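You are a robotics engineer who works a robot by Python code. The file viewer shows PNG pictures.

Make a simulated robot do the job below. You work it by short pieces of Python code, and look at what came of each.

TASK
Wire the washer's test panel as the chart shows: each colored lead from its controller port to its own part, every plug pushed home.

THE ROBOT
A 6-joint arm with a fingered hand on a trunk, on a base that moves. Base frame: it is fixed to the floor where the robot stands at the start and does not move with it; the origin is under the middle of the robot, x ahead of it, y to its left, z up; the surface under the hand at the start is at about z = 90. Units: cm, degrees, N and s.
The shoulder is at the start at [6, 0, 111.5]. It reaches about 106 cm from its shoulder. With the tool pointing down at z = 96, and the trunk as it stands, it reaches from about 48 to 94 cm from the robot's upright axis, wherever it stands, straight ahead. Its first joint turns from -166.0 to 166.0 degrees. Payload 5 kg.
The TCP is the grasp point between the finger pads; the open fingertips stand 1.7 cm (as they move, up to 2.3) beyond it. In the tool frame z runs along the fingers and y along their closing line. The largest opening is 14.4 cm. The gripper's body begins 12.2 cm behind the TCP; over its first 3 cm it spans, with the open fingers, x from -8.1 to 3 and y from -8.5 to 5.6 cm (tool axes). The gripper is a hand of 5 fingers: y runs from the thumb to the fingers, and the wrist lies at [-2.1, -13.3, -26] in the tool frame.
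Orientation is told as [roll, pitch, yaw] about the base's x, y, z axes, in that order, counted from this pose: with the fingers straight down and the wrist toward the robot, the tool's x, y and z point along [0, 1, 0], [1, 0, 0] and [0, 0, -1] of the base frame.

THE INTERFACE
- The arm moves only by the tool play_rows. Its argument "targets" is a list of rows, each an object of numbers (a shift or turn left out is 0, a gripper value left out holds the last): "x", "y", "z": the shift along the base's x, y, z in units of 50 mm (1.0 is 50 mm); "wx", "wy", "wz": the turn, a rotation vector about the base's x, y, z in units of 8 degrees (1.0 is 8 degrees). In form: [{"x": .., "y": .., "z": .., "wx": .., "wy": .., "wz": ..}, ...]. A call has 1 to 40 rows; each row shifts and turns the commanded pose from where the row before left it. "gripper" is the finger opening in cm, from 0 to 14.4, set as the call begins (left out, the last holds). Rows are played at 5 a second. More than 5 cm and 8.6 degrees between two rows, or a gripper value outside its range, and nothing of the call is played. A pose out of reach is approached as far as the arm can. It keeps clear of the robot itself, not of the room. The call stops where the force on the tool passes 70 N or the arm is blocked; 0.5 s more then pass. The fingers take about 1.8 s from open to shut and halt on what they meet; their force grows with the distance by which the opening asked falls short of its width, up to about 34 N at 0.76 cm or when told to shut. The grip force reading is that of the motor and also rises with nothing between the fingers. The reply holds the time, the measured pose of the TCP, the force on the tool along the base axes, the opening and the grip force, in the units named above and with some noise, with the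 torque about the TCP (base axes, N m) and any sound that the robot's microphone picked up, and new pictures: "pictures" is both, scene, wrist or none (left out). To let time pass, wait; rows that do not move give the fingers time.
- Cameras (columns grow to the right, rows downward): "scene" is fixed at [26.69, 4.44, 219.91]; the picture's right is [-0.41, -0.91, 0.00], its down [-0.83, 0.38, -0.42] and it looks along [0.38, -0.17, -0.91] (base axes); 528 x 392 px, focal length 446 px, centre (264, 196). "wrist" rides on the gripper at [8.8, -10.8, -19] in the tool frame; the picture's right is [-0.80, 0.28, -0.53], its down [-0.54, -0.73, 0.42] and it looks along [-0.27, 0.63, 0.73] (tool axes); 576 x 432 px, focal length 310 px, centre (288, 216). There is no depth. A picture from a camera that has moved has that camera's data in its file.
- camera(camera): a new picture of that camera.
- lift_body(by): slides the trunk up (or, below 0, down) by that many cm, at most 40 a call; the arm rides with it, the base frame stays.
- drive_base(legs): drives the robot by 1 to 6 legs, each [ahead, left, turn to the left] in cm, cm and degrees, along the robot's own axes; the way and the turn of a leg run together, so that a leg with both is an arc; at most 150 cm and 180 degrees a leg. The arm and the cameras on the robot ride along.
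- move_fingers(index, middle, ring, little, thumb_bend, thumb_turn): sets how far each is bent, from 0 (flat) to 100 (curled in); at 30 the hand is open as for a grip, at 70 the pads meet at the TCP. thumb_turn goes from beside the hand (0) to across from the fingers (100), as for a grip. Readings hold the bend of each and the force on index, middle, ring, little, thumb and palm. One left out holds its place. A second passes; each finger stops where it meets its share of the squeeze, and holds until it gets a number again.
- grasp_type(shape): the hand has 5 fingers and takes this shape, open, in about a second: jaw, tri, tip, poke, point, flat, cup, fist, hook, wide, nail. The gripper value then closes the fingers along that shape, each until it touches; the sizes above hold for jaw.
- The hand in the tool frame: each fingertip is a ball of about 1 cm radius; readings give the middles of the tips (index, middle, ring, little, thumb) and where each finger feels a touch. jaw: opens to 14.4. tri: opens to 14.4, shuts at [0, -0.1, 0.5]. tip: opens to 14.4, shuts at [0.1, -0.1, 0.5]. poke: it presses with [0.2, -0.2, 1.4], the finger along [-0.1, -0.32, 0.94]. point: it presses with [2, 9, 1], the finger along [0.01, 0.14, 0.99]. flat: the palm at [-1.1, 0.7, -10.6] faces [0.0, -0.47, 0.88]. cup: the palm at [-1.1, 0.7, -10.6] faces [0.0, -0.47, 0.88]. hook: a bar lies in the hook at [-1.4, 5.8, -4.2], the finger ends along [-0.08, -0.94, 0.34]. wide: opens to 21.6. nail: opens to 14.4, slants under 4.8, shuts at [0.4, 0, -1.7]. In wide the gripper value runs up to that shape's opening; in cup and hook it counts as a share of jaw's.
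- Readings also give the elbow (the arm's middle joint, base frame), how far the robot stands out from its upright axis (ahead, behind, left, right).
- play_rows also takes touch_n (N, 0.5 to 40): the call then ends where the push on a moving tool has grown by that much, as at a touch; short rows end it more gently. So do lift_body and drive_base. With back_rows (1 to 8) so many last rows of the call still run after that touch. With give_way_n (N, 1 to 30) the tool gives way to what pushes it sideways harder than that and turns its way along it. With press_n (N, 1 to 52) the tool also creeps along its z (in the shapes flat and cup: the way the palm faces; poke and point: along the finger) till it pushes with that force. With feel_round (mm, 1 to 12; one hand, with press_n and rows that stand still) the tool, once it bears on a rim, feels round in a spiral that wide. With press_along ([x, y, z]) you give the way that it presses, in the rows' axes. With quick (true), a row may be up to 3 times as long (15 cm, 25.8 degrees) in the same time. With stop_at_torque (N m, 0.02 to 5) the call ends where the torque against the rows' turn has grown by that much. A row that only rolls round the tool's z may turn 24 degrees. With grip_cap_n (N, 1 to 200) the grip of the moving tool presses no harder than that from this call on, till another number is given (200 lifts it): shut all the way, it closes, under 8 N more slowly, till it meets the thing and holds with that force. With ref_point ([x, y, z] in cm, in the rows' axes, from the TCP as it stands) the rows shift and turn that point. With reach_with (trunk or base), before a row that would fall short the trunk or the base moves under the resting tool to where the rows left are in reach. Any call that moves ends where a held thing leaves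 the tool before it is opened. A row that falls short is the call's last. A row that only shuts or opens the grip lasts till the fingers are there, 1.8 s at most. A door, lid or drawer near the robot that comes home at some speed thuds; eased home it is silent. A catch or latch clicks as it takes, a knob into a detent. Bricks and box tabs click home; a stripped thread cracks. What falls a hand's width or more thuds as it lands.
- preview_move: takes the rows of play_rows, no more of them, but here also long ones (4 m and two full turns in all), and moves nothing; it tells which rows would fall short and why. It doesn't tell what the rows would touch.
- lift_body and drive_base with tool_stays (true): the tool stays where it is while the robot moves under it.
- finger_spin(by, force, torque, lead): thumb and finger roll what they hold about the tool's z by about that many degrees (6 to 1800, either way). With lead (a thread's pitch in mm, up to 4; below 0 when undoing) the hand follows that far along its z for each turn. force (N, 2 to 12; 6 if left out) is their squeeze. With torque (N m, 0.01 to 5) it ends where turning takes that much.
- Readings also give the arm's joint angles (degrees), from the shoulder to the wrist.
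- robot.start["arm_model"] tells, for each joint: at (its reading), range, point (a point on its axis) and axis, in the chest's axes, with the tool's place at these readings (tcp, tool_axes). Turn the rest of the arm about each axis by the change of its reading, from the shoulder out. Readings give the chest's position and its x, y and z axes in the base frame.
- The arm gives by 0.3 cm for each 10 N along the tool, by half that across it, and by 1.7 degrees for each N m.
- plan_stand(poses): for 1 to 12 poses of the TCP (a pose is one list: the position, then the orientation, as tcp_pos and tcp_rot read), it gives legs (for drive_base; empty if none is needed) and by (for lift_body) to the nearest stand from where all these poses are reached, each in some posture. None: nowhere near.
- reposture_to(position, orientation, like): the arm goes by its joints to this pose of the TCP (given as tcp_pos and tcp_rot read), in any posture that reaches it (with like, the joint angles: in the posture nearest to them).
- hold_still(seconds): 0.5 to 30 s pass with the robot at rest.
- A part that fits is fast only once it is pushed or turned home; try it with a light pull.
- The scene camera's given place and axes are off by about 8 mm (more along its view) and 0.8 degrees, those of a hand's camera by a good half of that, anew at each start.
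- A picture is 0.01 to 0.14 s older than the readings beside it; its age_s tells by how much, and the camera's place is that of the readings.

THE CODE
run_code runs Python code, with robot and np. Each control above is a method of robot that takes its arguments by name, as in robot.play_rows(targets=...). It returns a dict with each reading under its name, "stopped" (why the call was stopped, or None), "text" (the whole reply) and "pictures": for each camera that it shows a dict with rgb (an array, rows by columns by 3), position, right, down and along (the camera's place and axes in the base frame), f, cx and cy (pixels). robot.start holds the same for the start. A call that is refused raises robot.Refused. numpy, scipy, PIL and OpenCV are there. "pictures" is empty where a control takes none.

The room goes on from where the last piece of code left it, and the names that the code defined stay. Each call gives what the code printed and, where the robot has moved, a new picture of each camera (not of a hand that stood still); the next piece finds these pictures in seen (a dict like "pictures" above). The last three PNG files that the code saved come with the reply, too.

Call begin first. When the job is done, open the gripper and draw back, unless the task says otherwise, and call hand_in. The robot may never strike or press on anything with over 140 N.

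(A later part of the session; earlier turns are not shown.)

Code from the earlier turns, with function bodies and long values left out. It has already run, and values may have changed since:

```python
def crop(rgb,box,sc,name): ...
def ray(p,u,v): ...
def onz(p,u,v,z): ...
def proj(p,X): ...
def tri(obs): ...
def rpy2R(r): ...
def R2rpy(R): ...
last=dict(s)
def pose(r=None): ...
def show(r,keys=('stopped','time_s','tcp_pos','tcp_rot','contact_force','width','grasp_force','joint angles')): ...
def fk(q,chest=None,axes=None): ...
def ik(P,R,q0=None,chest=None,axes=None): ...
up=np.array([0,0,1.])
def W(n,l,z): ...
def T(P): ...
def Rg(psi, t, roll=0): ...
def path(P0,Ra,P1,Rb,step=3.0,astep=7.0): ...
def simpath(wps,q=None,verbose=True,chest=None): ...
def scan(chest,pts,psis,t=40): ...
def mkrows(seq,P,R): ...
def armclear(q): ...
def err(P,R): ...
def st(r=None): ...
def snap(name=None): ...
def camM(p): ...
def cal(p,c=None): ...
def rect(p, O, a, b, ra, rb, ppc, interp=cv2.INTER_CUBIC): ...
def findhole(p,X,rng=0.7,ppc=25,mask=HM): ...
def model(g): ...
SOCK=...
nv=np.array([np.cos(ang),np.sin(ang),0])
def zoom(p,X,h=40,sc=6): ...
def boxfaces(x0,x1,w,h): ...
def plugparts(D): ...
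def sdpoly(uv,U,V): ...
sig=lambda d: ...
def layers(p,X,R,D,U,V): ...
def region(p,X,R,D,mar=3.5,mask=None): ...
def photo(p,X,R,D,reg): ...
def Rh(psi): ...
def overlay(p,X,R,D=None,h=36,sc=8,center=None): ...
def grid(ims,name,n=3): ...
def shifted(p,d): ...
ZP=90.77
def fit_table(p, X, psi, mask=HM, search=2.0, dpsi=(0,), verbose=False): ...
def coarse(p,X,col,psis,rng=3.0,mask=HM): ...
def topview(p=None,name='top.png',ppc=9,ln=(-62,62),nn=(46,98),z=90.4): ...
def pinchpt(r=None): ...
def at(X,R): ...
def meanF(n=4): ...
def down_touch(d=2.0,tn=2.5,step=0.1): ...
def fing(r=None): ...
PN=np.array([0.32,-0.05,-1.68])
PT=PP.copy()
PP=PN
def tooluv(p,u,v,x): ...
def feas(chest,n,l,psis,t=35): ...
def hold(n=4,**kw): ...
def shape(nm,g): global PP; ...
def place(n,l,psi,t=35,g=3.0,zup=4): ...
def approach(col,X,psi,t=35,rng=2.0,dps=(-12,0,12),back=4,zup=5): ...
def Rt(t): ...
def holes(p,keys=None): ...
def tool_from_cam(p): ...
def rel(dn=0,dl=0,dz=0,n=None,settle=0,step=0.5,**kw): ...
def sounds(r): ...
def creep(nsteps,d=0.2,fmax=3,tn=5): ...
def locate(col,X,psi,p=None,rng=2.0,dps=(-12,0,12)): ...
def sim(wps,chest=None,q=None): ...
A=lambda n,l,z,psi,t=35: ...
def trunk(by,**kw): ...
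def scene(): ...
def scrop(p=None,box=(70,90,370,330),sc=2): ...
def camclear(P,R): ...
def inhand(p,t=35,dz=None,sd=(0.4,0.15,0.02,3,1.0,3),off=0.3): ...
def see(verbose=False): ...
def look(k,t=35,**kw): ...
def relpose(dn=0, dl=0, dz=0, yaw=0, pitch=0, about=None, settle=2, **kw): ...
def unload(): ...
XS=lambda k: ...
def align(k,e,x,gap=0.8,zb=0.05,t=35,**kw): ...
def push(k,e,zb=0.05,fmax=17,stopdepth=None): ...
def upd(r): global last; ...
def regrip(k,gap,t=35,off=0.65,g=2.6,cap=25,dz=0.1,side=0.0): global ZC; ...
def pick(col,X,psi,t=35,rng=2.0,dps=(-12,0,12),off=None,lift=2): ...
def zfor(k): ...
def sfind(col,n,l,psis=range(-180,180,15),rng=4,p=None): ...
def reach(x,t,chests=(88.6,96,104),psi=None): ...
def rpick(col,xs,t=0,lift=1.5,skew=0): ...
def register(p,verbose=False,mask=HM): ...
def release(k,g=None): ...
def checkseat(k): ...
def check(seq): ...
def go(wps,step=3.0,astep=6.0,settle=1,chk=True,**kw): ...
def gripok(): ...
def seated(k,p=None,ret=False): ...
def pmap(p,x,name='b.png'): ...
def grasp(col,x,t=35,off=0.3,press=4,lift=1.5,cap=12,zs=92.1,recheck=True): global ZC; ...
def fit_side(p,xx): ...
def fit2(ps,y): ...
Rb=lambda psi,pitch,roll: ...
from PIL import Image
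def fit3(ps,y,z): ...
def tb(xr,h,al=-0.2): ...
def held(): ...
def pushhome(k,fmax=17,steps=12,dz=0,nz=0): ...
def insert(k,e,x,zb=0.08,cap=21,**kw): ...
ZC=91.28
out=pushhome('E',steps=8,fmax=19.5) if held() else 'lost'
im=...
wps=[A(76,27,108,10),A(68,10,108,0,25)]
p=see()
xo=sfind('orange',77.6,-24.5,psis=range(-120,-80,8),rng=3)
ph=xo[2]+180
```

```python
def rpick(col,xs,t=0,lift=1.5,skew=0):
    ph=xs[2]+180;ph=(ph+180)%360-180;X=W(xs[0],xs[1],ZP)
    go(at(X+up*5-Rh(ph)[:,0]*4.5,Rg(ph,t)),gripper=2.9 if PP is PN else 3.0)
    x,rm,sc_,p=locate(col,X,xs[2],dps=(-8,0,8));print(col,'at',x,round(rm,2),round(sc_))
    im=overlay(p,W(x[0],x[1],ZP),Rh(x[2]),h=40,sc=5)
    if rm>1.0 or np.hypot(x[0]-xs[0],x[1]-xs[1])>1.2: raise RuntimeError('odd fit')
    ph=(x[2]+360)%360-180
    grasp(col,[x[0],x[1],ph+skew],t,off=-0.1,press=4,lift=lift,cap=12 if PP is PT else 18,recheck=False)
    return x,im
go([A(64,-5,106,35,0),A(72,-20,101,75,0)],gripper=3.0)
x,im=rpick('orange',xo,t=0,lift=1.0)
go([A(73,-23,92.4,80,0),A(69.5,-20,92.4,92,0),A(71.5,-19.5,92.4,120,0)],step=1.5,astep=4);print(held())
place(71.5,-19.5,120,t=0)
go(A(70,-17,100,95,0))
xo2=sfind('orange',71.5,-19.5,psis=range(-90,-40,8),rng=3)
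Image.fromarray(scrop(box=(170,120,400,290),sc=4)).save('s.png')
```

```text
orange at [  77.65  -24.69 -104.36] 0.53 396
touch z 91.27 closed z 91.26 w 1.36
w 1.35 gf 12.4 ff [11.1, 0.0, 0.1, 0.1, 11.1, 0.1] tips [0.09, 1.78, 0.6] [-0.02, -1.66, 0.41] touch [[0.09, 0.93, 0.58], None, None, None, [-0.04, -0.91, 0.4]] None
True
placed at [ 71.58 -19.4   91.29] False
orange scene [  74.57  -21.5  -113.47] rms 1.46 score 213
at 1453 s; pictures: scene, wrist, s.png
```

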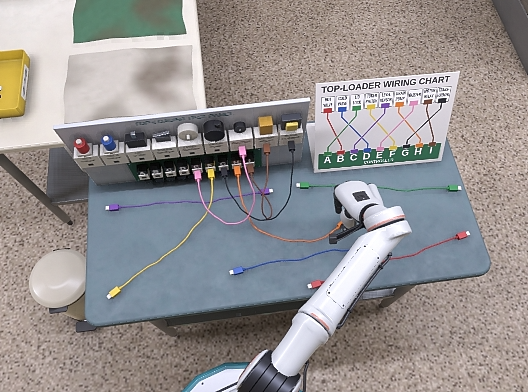

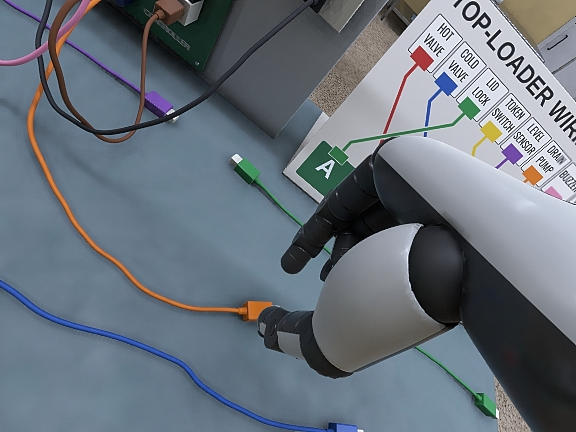

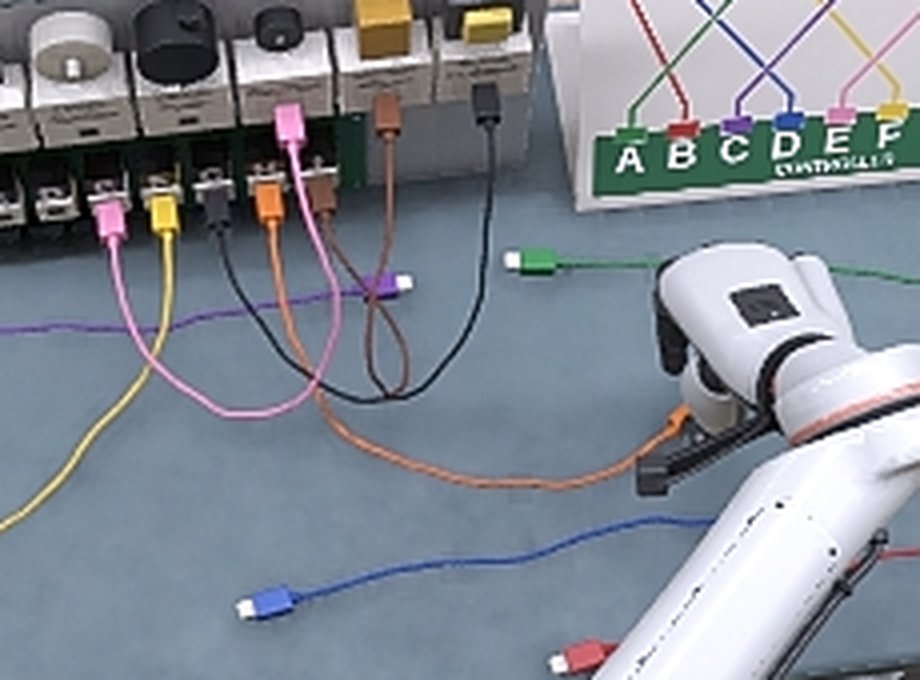

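```python
go([A(66,-8,106,40,10),A(66,-10,104,0,25)])
shape('nail',2.9)
go(A(68,-15,100,-55,35))
xo2=sfind('orange',71.5,-19.5,psis=range(-90,-40,8),rng=3)
x,im=approach('orange',W(71.5,-19.5,ZP),-60,35)
p0=grasp('orange',x,35,cap=22,press=5,lift=2,off=0.55)
print(gripok());x0,X,R=inhand(p0,35,dz=ZP-ZC);print('on table',x0)
p=see(True);x1,X,R=inhand(p,dz=-0.42);print(x1)
grid([im,overlay(p,X,R,h=40,sc=5)],'a.png')
```

```text
orange scene [ 71.53 -19.15 -59.71] rms 1.15 score 340
orange at [ 71.78 -19.14 -60.05] rms 0.57 score 517
recheck [ 0.14 -0.05] 0.3 0.58 425
touch z 91.22 closed z 91.11 w 1.23
w 1.22 gf 9.5 ff [9.4, 0.0, 0.0, 0.1, 9.3, 0.0] tips [0.5, 1.44, -1.57] [0.37, -1.87, -1.76] touch [[0.41, 0.84, -1.6], None, None, None, [0.32, -0.95, -1.81]] None
(True, array([-0.03, -0.05]))
on table [ 0.73  0.11 -0.33  0.92  0.16  1.87]
reg none
[ 0.72  0.09 -0.41  0.55  0.12  1.82]
at 1478 s; pictures: scene, wrist, a.png
```

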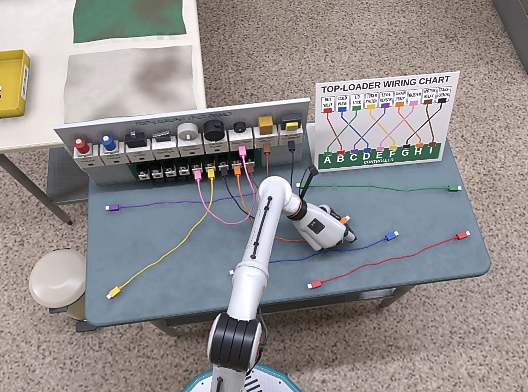

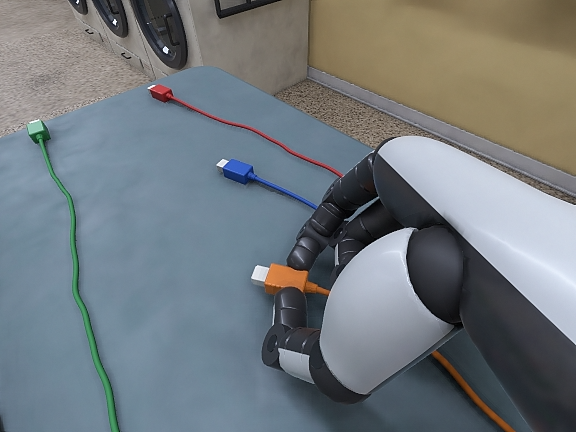

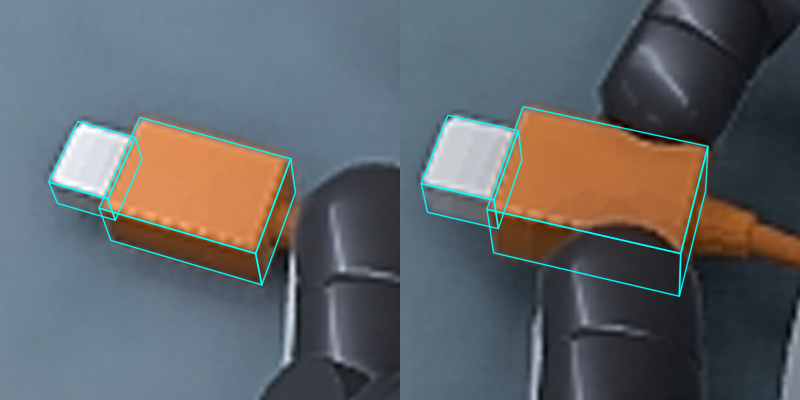

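```python
ZC=91.11
wps=[A(72,-15,100,-40),A(72,-4,108,-15),A(72,7,111,0),A(76,15.6,zfor(6)+0.5,0)]
sim(wps+[A(85,15.6,zfor(6),0)])
go(wps,step=1.5,astep=4);print(held(),gripok())
Image.fromarray(scrop(box=(170,120,400,290),sc=4)).save('s.png')
go(A(84.5,15.6,zfor(6),0),step=1.0,settle=2)
p,x,e,im=look(6,off=0.7);fing();print(gripok());Image.fromarray(im).save('a.png')
```

```text
[ 72. -15. 100.] q [ 35.  19.  91. -75.  77. 123.] err 0.0 m5 77 jump 3
[ 72.  -4. 108.] q [ 30.   1. 102. -66.  64. 107.] err 0.0 m5 64 jump 3
[ 72.   7. 111.] q [ 21.  -8. 107. -62.  62. 100.] err 0.0 m5 62 jump 2
[ 76.   15.6 110.4] q [  9.  -1. 101. -68.  72. 106.] err 0.0 m5 64 jump 3
[ 85.   15.6 109.9] q [ 10.  13.  84. -67.  72. 104.] err 0.0 m5 72 jump 4
True (True, array([0.1 , 0.01]))
reg 2 [-0.02 -0.    0.04]
inhand [ 0.72  0.11 -0.4  -0.49 -1.11  1.72] | nose-sock [-3.65  0.02  0.07] | axis [2.06 1.29] | cam-read [ 0.04 -0.01  0.01] | ff 8.8 8.7
w 1.22 gf 10.4 ff [8.8, 0.1, 0.1, 0.0, 8.7, 0.0] tips [0.43, 1.55, -1.63] [0.37, -1.87, -1.76] touch [[0.34, 0.71, -1.53], None, None, None, [0.2, -1.09, -1.77]] None
(True, array([ 0.1 , -0.01]))
at 1488 s; pictures: scene, wrist, s.png, a.png
```

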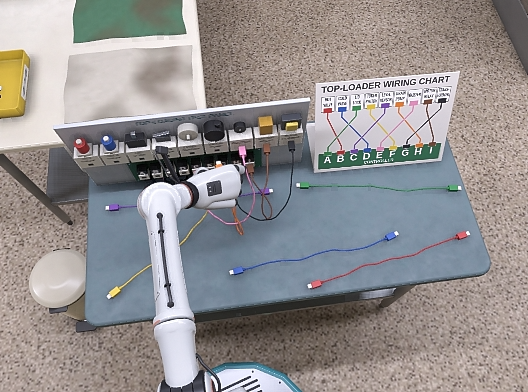

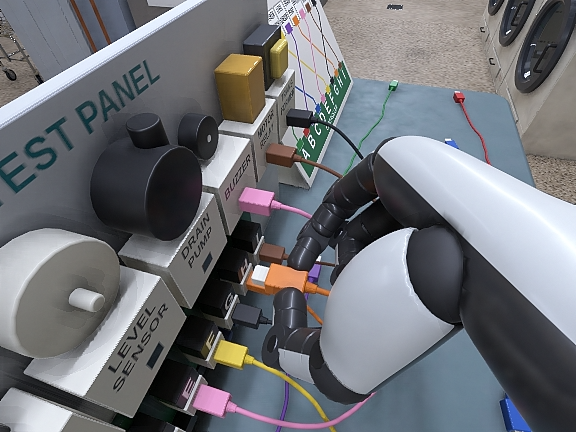

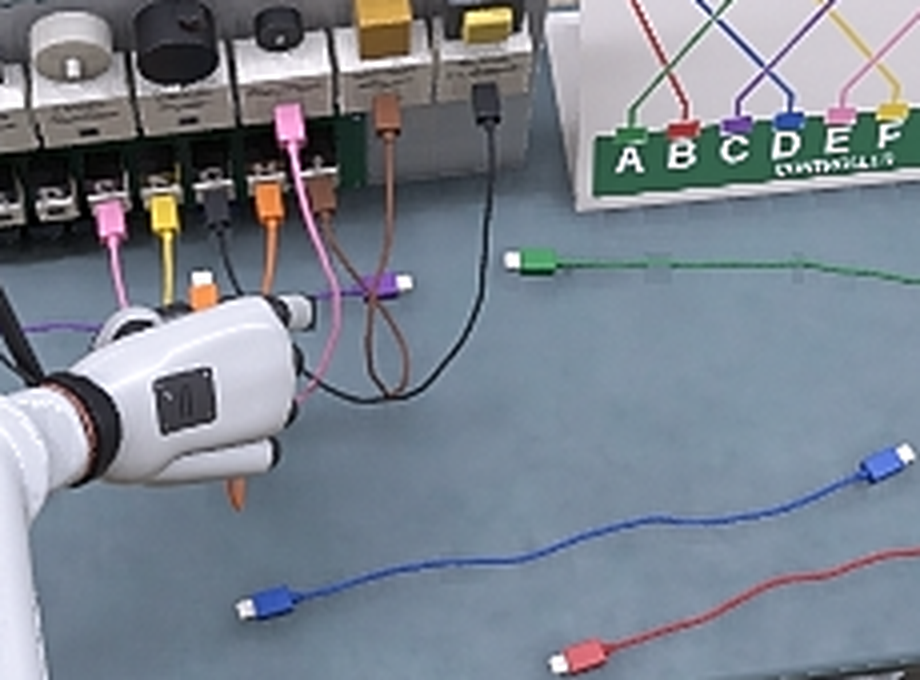

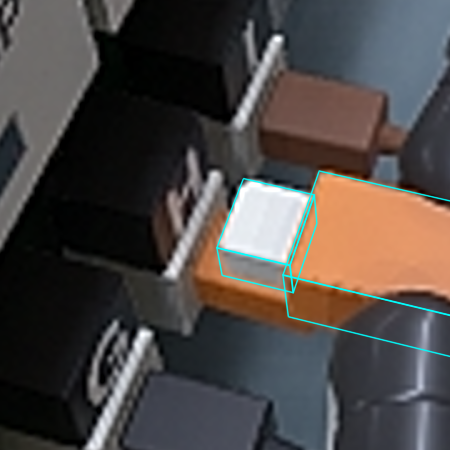

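```python
out=insert(6,e,x,zb=0.06,cap=22,off=0.7);print(out)
```

```text
reg 2 [-0.05  0.07  0.14]
inhand [ 0.73  0.11 -0.41 -0.76 -0.72  1.18] | nose-sock [-0.82  0.04  0.04] | axis [-0.    0.71] | cam-read [ 0.12 -0.03 -0.05] | ff 8.7 8.6
-0.1:-0.1/-0.0/-0.3 | 0.1:-0.1/-0.2/-0.4 | 0.3:1.3/-0.2/0.2 | 0.5:3.0/-0.4/-0.3 | 0.7:4.2/-0.1/0.3
-> partial snap False [ 88.84  15.43 109.88]
w 1.28 gf 22.2 ff [19.1, 0.1, 0.0, 0.1, 18.9, 0.1] tips [0.43, 1.55, -1.63] [0.22, -1.82, -1.91] touch [[0.1, 0.8, -1.24], None, None, None, [-0.01, -0.98, -1.45]] None
   [heard: snap at 1500.1]
0.2:4.6/0.1/-0.2 z0.39 | 0.4:8.2/-0.2/-0.2 z0.43 | 0.6:9.7/0.2/0.1 z0.56 | 0.8:10.3/-0.6/0.2 z0.45 | 1.0:9.7/0.6/0.4 z0.59 | 1.2:14.9/1.1/-1.2 z0.51
-> home snap True [-1.91 -0.16  0.51]
w 1.32 gf 21.4 ff [18.1, 0.1, 0.1, 0.0, 20.3, 0.0] tips [0.43, 1.55, -1.63] [0.18, -1.79, -1.99] touch [[0.25, 0.84, -1.33], None, None, None, [0.12, -1.01, -1.67]] None
unloaded [-2.4   1.26  0.89] [ 89.56  15.37 109.87]
socket 6 gap -0.0
home
at 1511 s; pictures: scene, wrist, a.png
```

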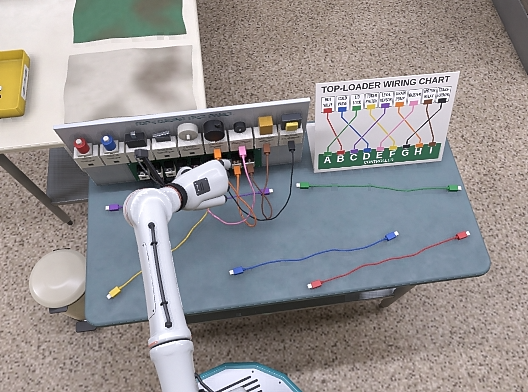

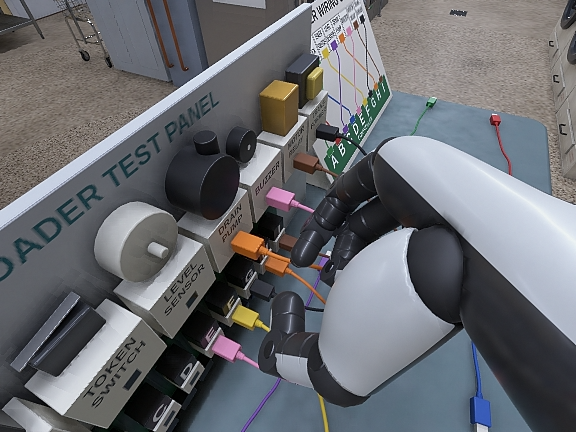

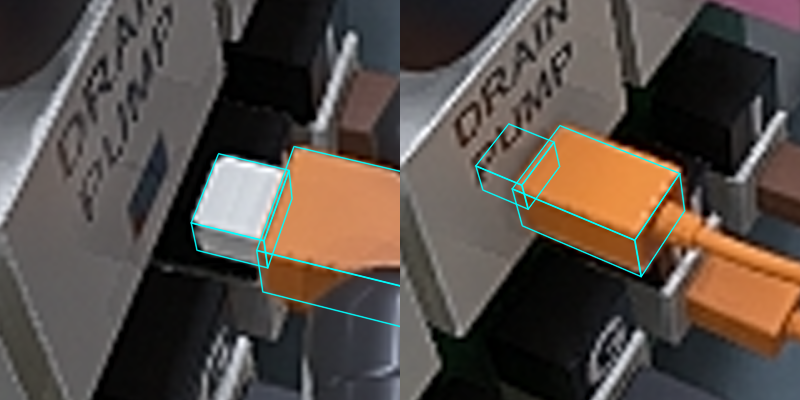

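```python
go([A(74,22,113,15),A(68,20,106,70,30),A(64,14,100,98,35)])
shape('tip',3.0)
x,im=pick('blue',W(61.4,13.9,ZP),98)
print(gripok())
p=see(True);x0,X,R=inhand(p,dz=-0.55);print(x0)
grid([im,overlay(p,X,R,h=40,sc=5)],'a.png')
wps=[A(63,22,94,90),A(68,30,95.5,65),A(75,31,97.5,30),A(80,27,zfor('D'),5),A(82,26.6,zfor('D'),0)]
sim(wps)
```

```text
blue at [61.5  13.9  98.02] rms 0.6 score 439
recheck [0.06 0.21] 0.7 0.61 466
touch z 91.39 closed z 91.17 w 1.35
w 1.65 gf 5.4 ff [4.7, 0.0, 0.0, 0.0, 4.7, 0.0] tips [0.22, 1.5, 0.49] [0.16, -2.04, 0.39] touch [[0.11, 0.75, 0.53], None, None, None, [0.06, -1.03, 0.46]] None
on table [ 0.54  0.18 -0.39  1.77 -0.3   0.92]
(True, array([0.04, 0.07]))
reg 4 [ 0.01 -0.11 -0.01]
[ 0.53  0.04 -0.55  0.13 -0.57  3.71]
[63. 22. 94.] q [ 45.  -5. 125.  43.  63. -69.] err 0.0 m5 63 jump 4
[68.  30.  95.5] q [ 22. -15. 133.  38.  23. -11.] err 0.0 m5 23 jump 14
[75.  31.  97.5] q [  1.  -6. 122. -65.  41. 115.] err 0.0 m5 16 jump 24
[80.   27.   98.97] q [ -2.   8. 104. -73.  68. 123.] err 0.0 m5 45 jump 4
[82.   26.6  98.97] q [ -2.  13.  98. -74.  74. 123.] err 0.0 m5 71 jump 3
at 1535 s; pictures: scene, wrist, a.png
```

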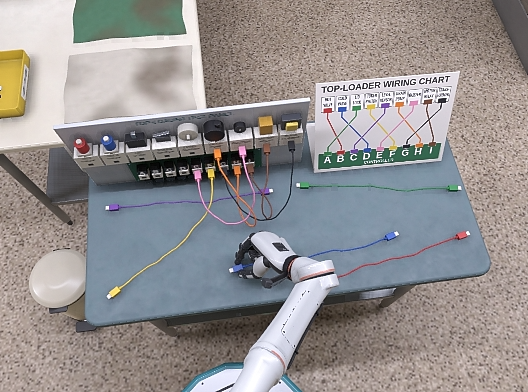

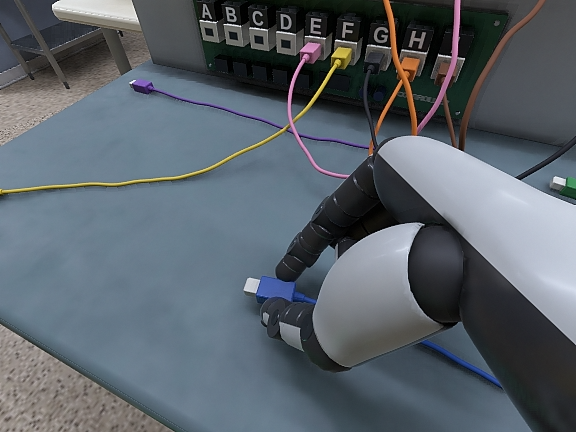

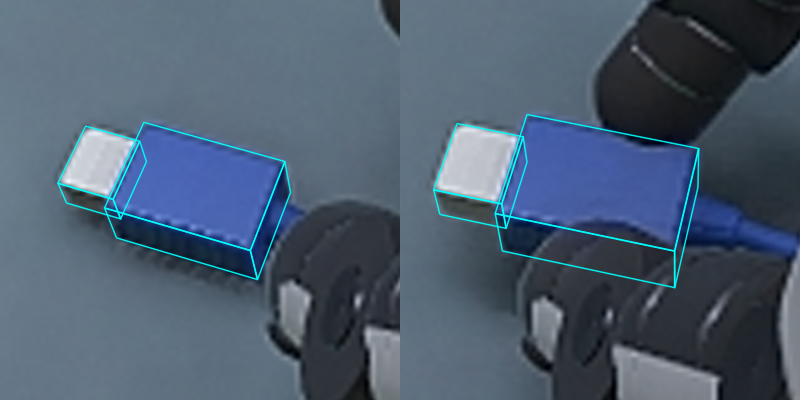

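```python
ZC=91.27
wps=[A(63,22,94,90),A(67,31,95.5,70),A(74,32,97.5,35),A(79,28,zfor('D'),8),A(82,26.6,zfor('D'),0)]
go(wps,step=1.5,astep=4);print(held(),gripok())
go(A(85,26.6,zfor('D'),0),step=1.0,settle=2)
p,x,e,im=look('D',off=0.5);fing();Image.fromarray(im).save('a.png')
```

```text
True (True, array([0.09, 0.05]))
reg 5 [-0.09 -0.01  0.01]
inhand [ 0.57  0.02 -0.58 -1.25 -1.62  1.12] | nose-sock [-3.3   0.15  0.18] | axis [0.85 1.93] | cam-read [-0.02  0.15  0.12] | ff 5.1 5.0
w 1.5 gf 5.0 ff [5.1, 0.0, 0.0, 0.1, 5.0, 0.0] tips [0.1, 1.55, 0.52] [0.12, -1.94, 0.42] touch [[0.16, 0.81, 0.59], None, None, None, [0.1, -1.01, 0.45]] None
at 1545 s; pictures: scene, wrist, a.png
```

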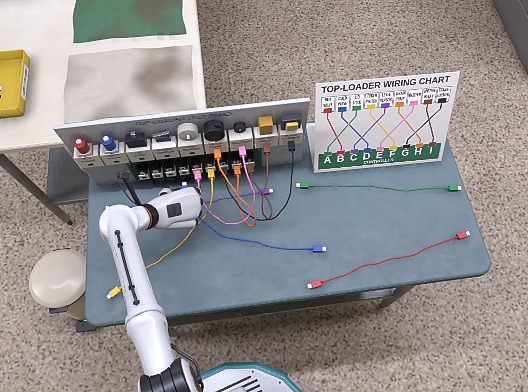

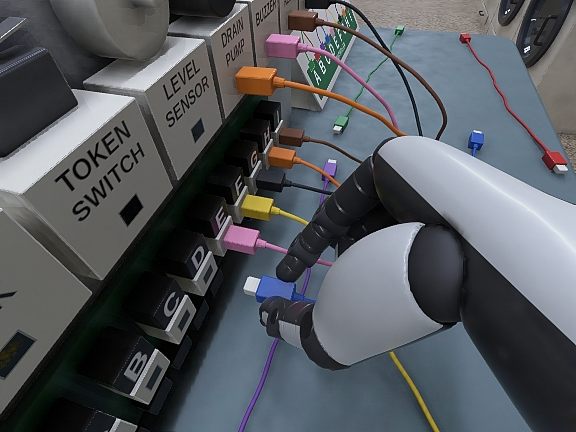

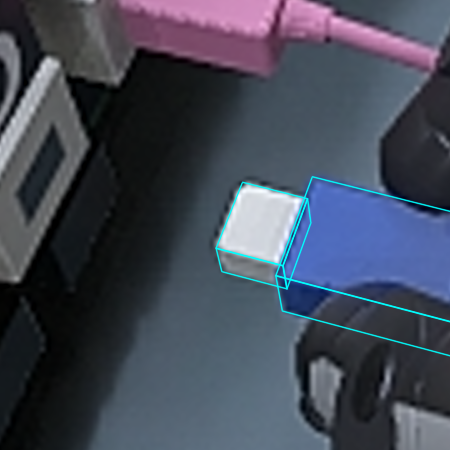

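```python
def tinsert(k,e,x,zb=0.13,cap=20,**kw):
    p,x,e,im=align(k,e,x,zb=zb,**kw);ims=[im[25:425,25:425]]
    out=push(k,e,zb=zb,stopdepth=0.65)
    if out=='partial':
        for i in range(4):
            p,x,e,im=look(k,**kw)
            if e[0]>0.5 or not held() or i==3: break
            r=rel(0.17,0,0.02,settle=3,touch_n=12);F=T(r['mean force']);print('  step',F,r['stopped'])
            if -F[0]>11: p,x,e,im=look(k,**kw);break
        ims.append(im[25:425,25:425])
        if not held(): out='lost'
        elif e[0]<0.45: out='shallow'
        else:
            hold(3,grip_cap_n=cap,gripper=0)
            out=pushhome(k,steps=8,fmax=19.5) if held() else 'lost'
    if out=='home':
        release(k);ims.append(checkseat(k))
    else:
        p=see();ims.append(zoom(p,SOCK[k]-nv*1.5,40,5))
    grid(ims,'a.png');return out
out=tinsert('D',e,x,off=0.5);print(out)
```

```text
reg 5 [-0.02  0.06  0.02]
inhand [ 0.57  0.04 -0.58 -1.41 -1.84  0.67] | nose-sock [-0.8   0.02  0.1 ] | axis [-0.1   1.95] | cam-read [0.06 0.08 0.03] | ff 5.1 5.0
-0.1:0.3/0.0/-0.4 | 0.1:-0.3/-0.1/-0.3 | 0.3:1.2/0.4/-0.7 | 0.5:2.7/0.0/0.3 | 0.7:2.8/0.0/0.8
-> partial snap False [88.98 26.65 99.13]
w 1.41 gf 12.4 ff [11.1, 0.0, 0.1, 0.0, 10.8, 0.0] tips [0.08, 1.57, 0.65] [0.12, -1.94, 0.42] touch [[0.09, 0.73, 0.66], None, None, None, [0.01, -1.01, 0.53]] None
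reg 4 [ 0.03 -0.02  0.06]
inhand [ 0.57  0.05 -0.57 -0.91 -2.15  3.13] | nose-sock [0.59 0.13 0.2 ] | axis [2.31 2.23] | cam-read [ 0.04 -0.05  0.01] | ff 11.1 10.9
   [heard: snap at 1557.4]
0.2:6.2/-0.2/1.3 z0.64 | 0.4:7.9/-0.8/0.8 z0.72 | 0.6:10.6/-1.1/1.4 z0.70 | 0.8:13.2/-0.3/2.7 z0.67 | 1.0:9.7/-0.4/2.0 z0.70 | 1.2:14.2/0.8/1.9 z0.71
-> home snap True [-1.8  -0.13  0.71]
w 1.36 gf 20.1 ff [18.3, 0.0, 0.1, 0.1, 19.3, 0.1] tips [0.08, 1.57, 0.65] [0.03, -1.82, 0.45] touch [[0.18, 0.81, 0.48], None, None, None, [0.03, -0.98, 0.47]] None
unloaded [-0.37  1.87 -0.91] [89.63 26.62 99.21]
socket D gap -0.0
home
at 1568 s; pictures: scene, wrist, a.png
```

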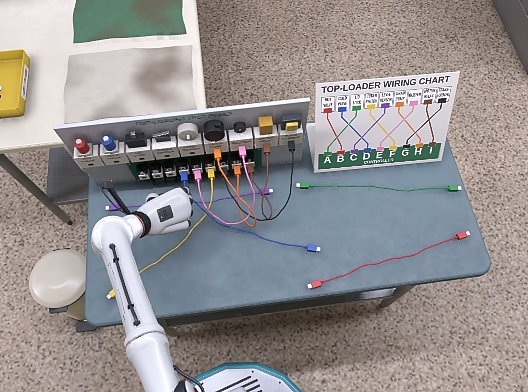

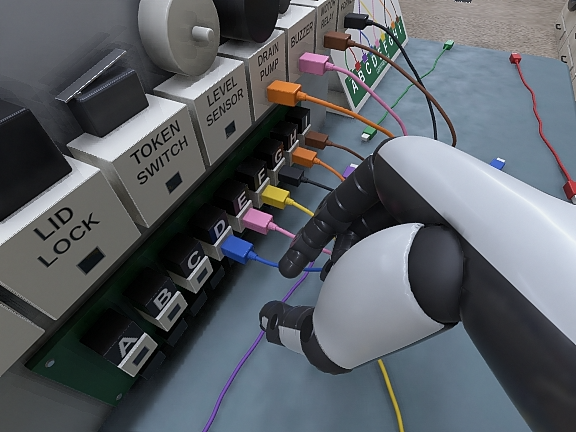

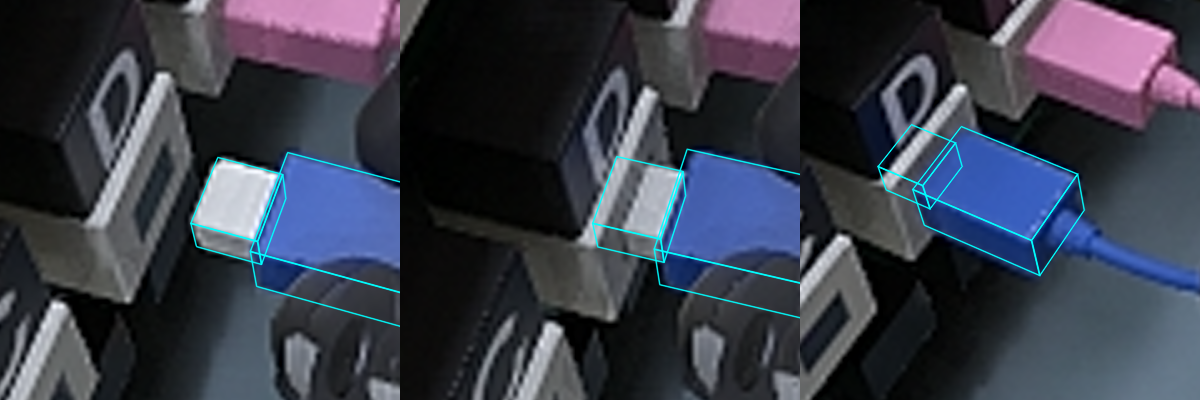

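```python
wps=[A(76,36,106,25),A(76,44,103,70,20),A(82,47,97,89,10)]
sim(wps+[A(86.5,50.5,91.3,89,10),A(78,52.5,92,105,10)])
go(wps,gripper=3.0,settle=2)
x,rm,sc_,p=locate('purple',W(86.5,50.5,ZP),89);print(x,rm,sc_)
Image.fromarray(overlay(p,W(x[0],x[1],ZP),Rh(x[2]),h=40,sc=5)).save('a.png')
print(last['fingertips'])
```

```text
[ 76.  36. 106.] q [ -8.  -4. 107. -65.  61. 106.] err 0.0 m5 61 jump 3
[ 76.  44. 103.] q [ -2.   2. 100. -26.  45.  41.] err 0.0 m5 45 jump 7
[82. 47. 97.] q [ -2.  17.  87. -17.  44.  14.] err 0.0 m5 43 jump 5
[86.5 50.5 91.3] q [ -4.  28.  79. -19.  40.  19.] err 0.0 m5 40 jump 2
[78.  52.5 92. ] q [-4. 18. 94. -0. 36. -7.] err 0.0 m5 36 jump 5
[86.51 49.95 88.29] 0.49054812779608725 290.82172
[[-0.05, 2.37, 0.51], [-1.18, -0.48, -6.62], [-3.47, -1.0, -7.88], [-5.14, -1.23, -8.82], [-0.02, -2.56, 0.39]]
at 1572 s; pictures: scene, wrist, a.png
```

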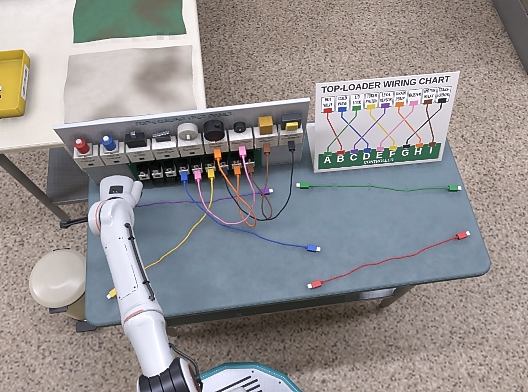

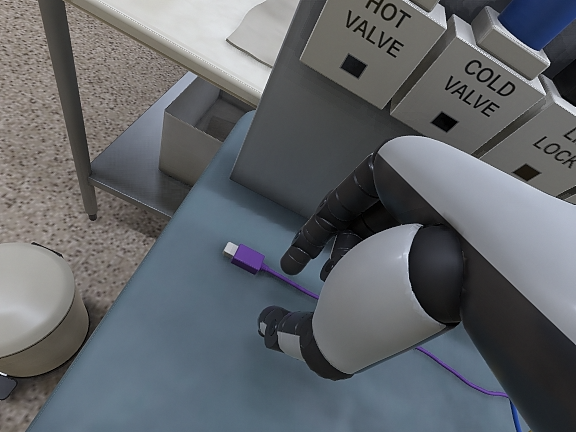

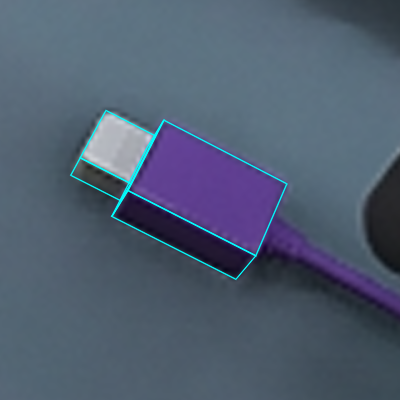

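```python
go([A(82,49.8,93,88,10)],step=1.5)
go(A(86.5,49.8,92.8,88,10),step=.7,touch_n=4,settle=2);print(T(last['mean force']))
go(A(86.5,49.8,92.1,88,10),step=.5,touch_n=4,settle=2)
down_touch(1.4,3);print('touch z',pinchpt()[2]);fing()
hold(8,gripper=0,grip_cap_n=12,press_n=4,press_along=[0,0,-1]);rel(0,0,0.8,step=.4,settle=2);fing();print(held())
if held():
    go([A(83,51.5,92.2,98,10),A(78.5,52.5,92.2,105,10)],step=1.2,astep=4)
    place(78.5,52.5,105,t=10)
    go([A(74,48,100,100,30)])
    shape('nail',2.9)
    x,im=approach('purple',W(78.5,52.6,ZP),105,35);Image.fromarray(im).save('a.png')
```

```text
[ 0.11 -0.31  0.04]
touch z 91.26553792005774
w 2.99 gf 0.1 ff [0.0, 0.1, 0.0, 0.0, 0.7, 0.0] tips [-0.05, 2.37, 0.51] [-0.02, -2.56, 0.39] touch [None, None, None, None, [-0.76, -2.92, 1.57]] stopped in row 11: the force on the tool changed by as much as was asked; the commanded pose now lies on the row's line, as far along as the tool got
w 1.68 gf 11.9 ff [10.2, 0.0, 0.1, 0.1, 10.1, 0.1] tips [0.12, 1.69, 0.52] [0.08, -1.7, 0.38] touch [[0.18, 0.83, 0.52], None, None, None, [0.01, -0.89, 0.47]] None
True
placed at [78.42 52.48 91.14] True
purple at [ 78.76  52.57 105.84] rms 0.52 score 461
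at 1602 s; pictures: scene, wrist, a.png
```

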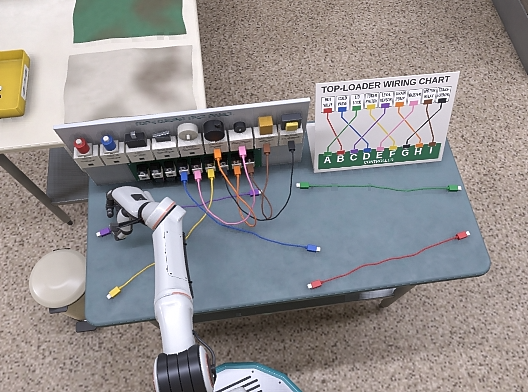

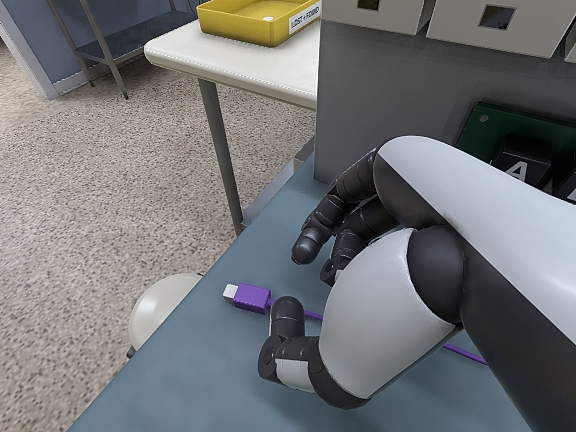

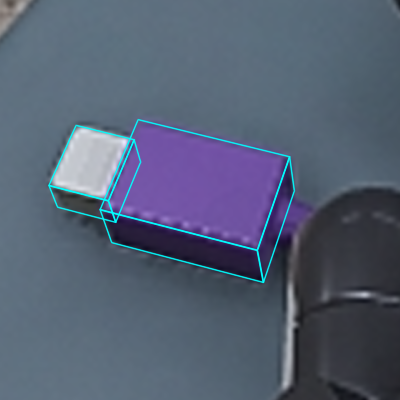

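```python
p0=grasp('purple',x,35,cap=22,press=5,lift=2,off=0.55)
ok=gripok();print(ok);x0,X,R=inhand(p0,35,dz=ZP-ZC);print('on table',x0)
print(last['chest'] if 'chest' in last else [k for k in last])
if ok[0]:
    wps=[A(78,56,98,100),A(77,56,108,98)]
    sim(wps);go(wps,step=1.2,astep=4);print(held(),gripok())
    Image.fromarray(scrop(box=(60,120,300,310),sc=4)).save('s.png')
```

```text
recheck [-0.04  0.27] -0.1 0.57 451
recheck [0.05 0.02] 0.4 0.58 409
touch z 91.12 closed z 90.93 w 1.25
w 1.23 gf 9.9 ff [8.4, 0.0, 0.1, 0.1, 8.4, 0.0] tips [0.53, 1.46, -1.64] [0.39, -1.91, -1.87] touch [[0.48, 0.79, -1.65], None, None, None, [0.4, -0.96, -1.82]] None
(True, array([-0.01,  0.05]))
on table [ 0.55  0.21 -0.16  1.69 -0.34  3.33]
['stopped', 'text', 'time_s', 'tcp_pos', 'tcp_rot', 'contact_force', 'mean force', 'moment', 'width', 'grasp_force', 'shape', 'bend', 'finger forces', 'fingertips', 'touch', 'joint angles', 'elbow', "joints allow a turn about the tool's z of", 'trunk travel left (down, up)', 'robot x, y, heading', 'stands out', 'chest position', 'chest axes', 'pictures']
[78. 56. 98.] q [  1.  17.  96.  40.  37. -27.] err 0.0 m5 37 jump 6
[ 77.  56. 108.] q [ -0.  11.  89.  23.  46. -11.] err 0.0 m5 38 jump 3
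True (True, array([0.04, 0.04]))
at 1618 s; pictures: scene, wrist, s.png
```

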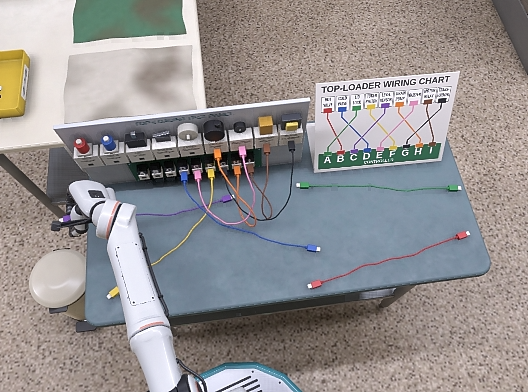

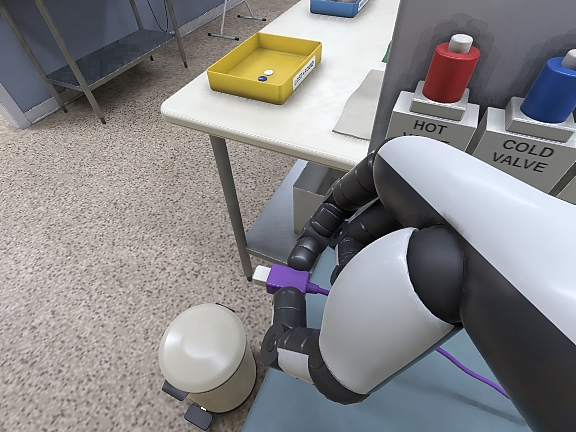

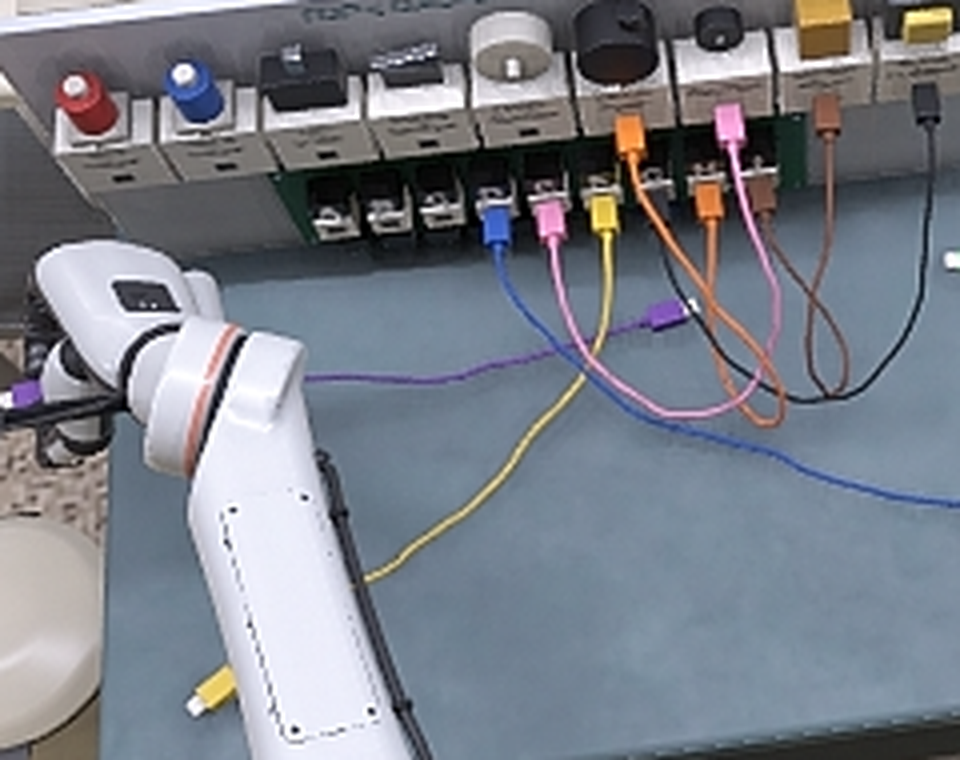

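```python
print(last['chest position'],last['trunk travel left (down, up)'])
go(A(80,57,109,96),step=1.2)
ims=[]
for by in (10,10):
    trunk(by,touch_n=6);print(T(pinchpt()),held(),gripok(),last['chest position']);ims.append(scrop(box=(40,110,280,300),sc=3))
    if not held(): break
grid(ims,'s.png')
```

```text
[16.18, 18.18, 96.48] [-37.4, 21.6]
[ 79.88  57.03 118.83] True (True, array([-0.14,  0.01])) [16.33, 18.13, 106.32]
[ 79.86  56.92 128.85] True (True, array([-0.08, -0.06])) [16.18, 18.27, 116.31]
at 1633 s; pictures: scene, wrist, s.png
```

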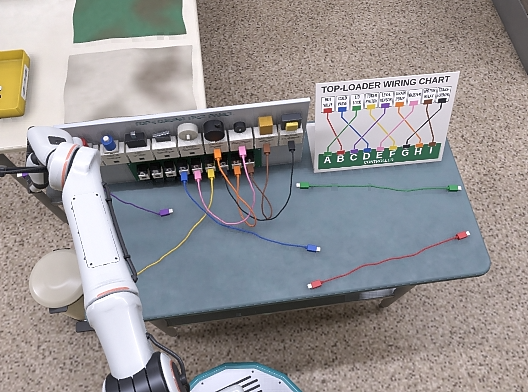

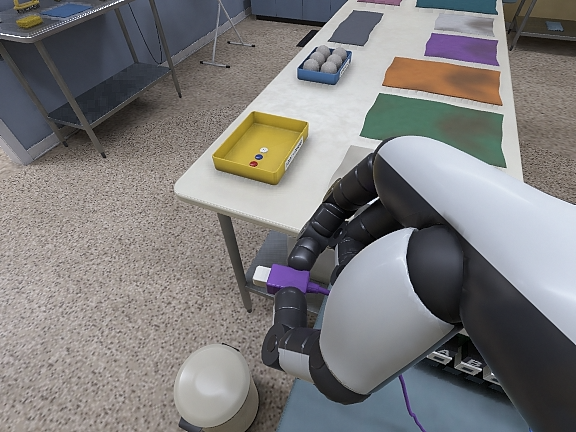

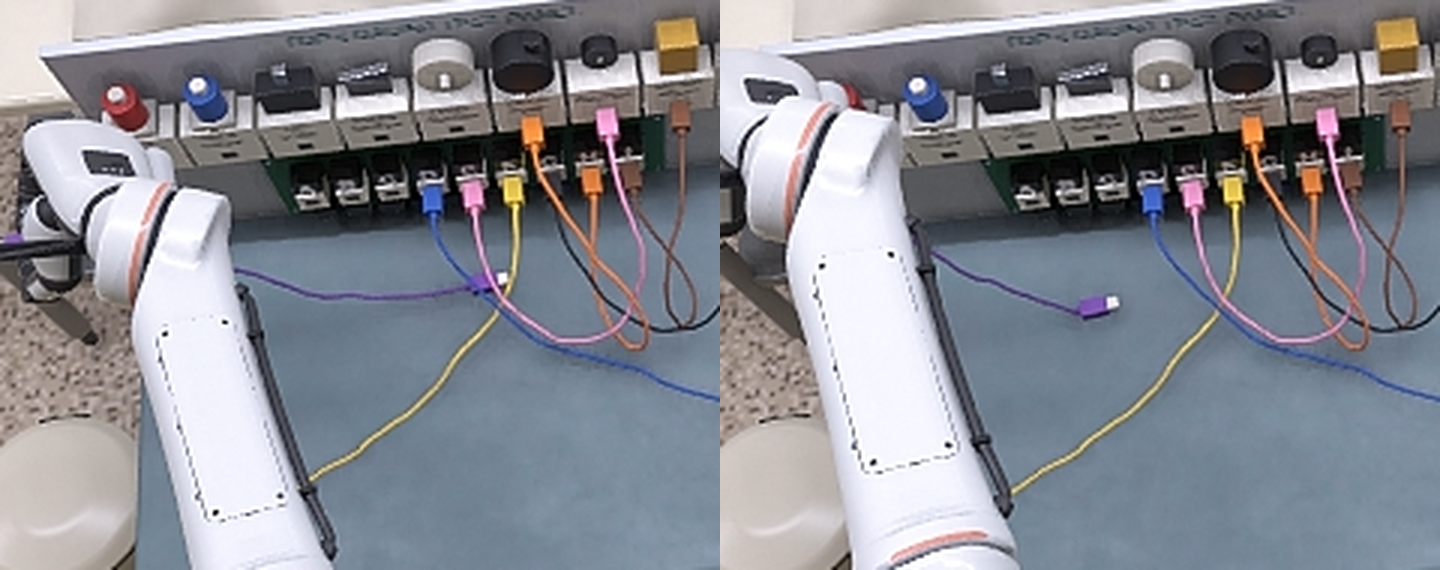

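```python
wps=[A(78,57,134,94),A(75,57,140,90)]
sim(wps+[A(75,50,134,90),A(75,34,132,90),A(76,30,126,40),A(76,26,120,0)])
go(wps,step=0.7,astep=4,settle=10);print(held(),gripok())
p=see();Image.fromarray(zoom(p,W(75,50,93),70,6)).save('a.png')
Image.fromarray(scrop(box=(20,110,260,300),sc=4)).save('s.png')
```

```text
[ 78.  57. 134.] q [-2. 12. 80. 12. 51.  1.] err 0.0 m5 48 jump 3
[ 75.  57. 140.] q [-5.  7. 78.  2. 57. 12.] err 0.0 m5 52 jump 3
[ 75.  50. 134.] q [ 3.  2. 91. 15. 50. -1.] err 0.0 m5 50 jump 3
[ 75.  34. 132.] q [ 23.   1.  96.  26.  61. -29.] err 0.0 m5 51 jump 3
[ 76.  30. 126.] q [  7.  -8. 114. -42.  36.  83.] err 0.0 m5 32 jump 12
[ 76.  26. 120.] q [ -3.   5. 108. -75.  73. 127.] err 0.0 m5 39 jump 8
True (True, array([ 0.01, -0.07]))
at 1640 s; pictures: scene, wrist, a.png, s.png
```

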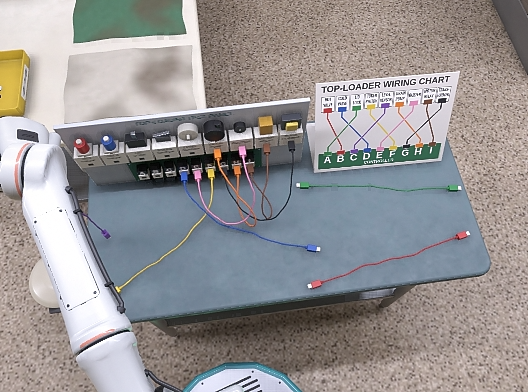

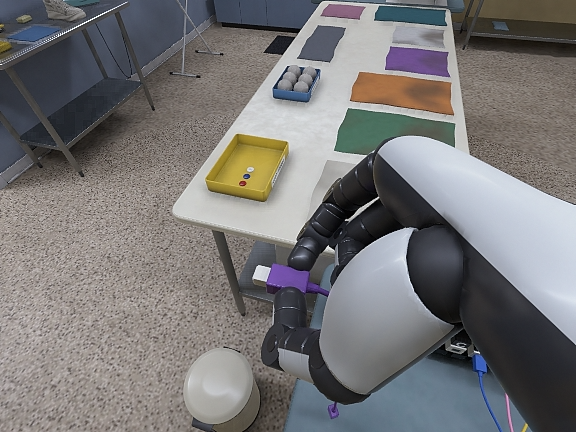

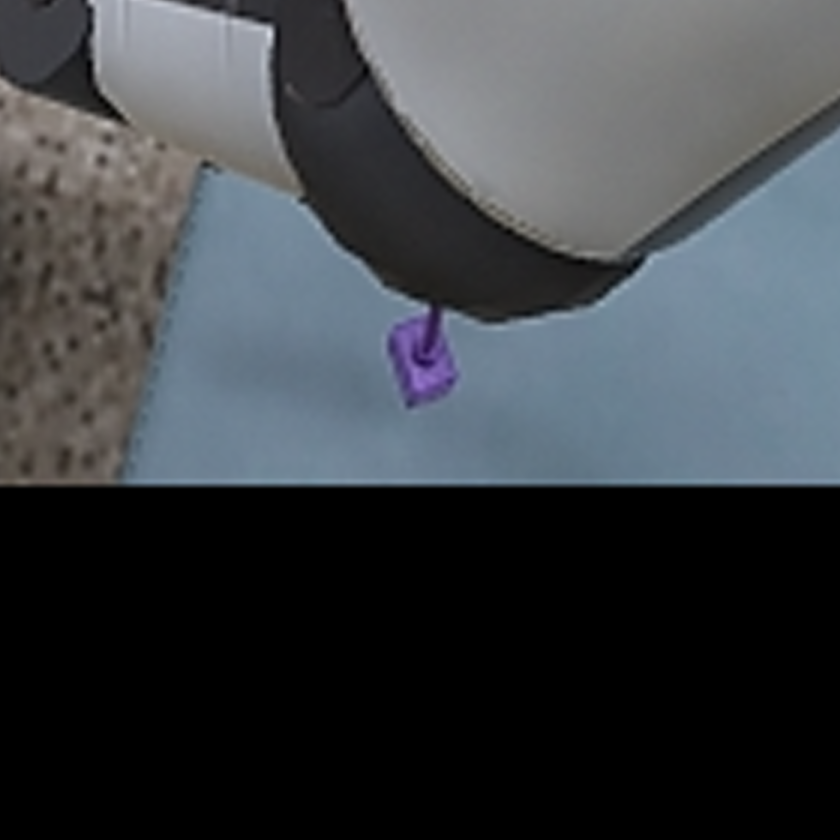

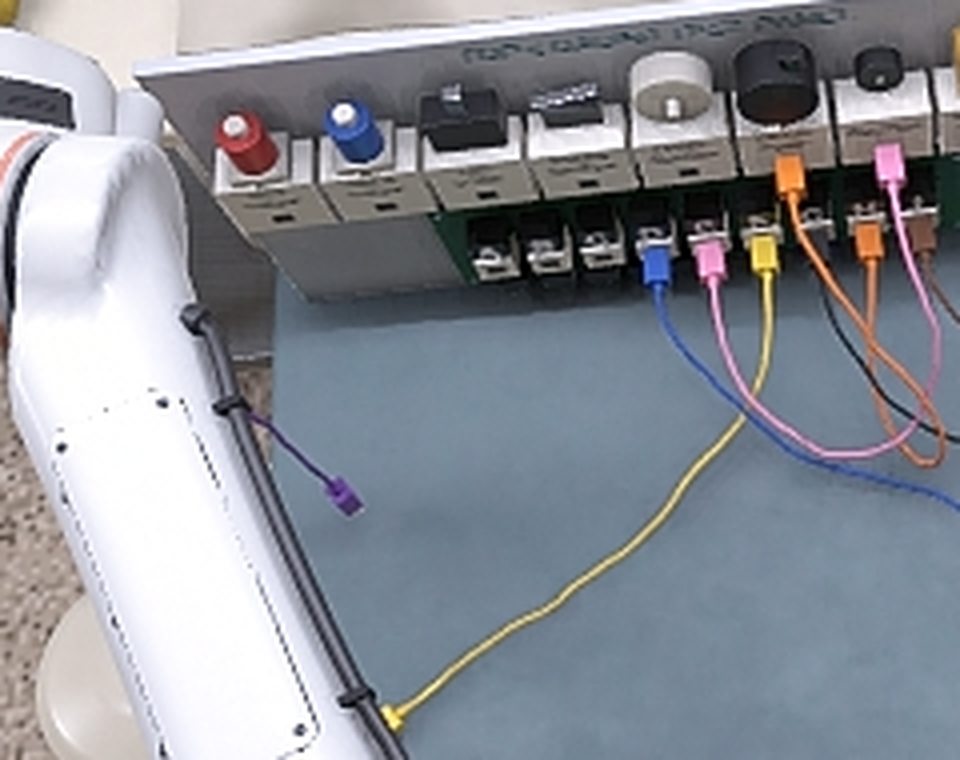

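```python
go(A(76,57.5,140,62),step=0.7,astep=3,settle=10)
p=see();ims=[zoom(p,W(73,51,93),50,4)]
go([A(76,57.2,137,62),A(76.5,53,135,62),A(77.5,46,133.5,62),A(78.5,38,132,62)],step=0.6,settle=3);print(held(),gripok())
p=see();ims.append(zoom(p,W(73,51,91),50,4));grid(ims,'a.png')
Image.fromarray(scrop(box=(20,110,260,300),sc=4)).save('s.png')
```

```text
True (True, array([-0.02,  0.  ]))
at 1655 s; pictures: scene, wrist, a.png, s.png
```

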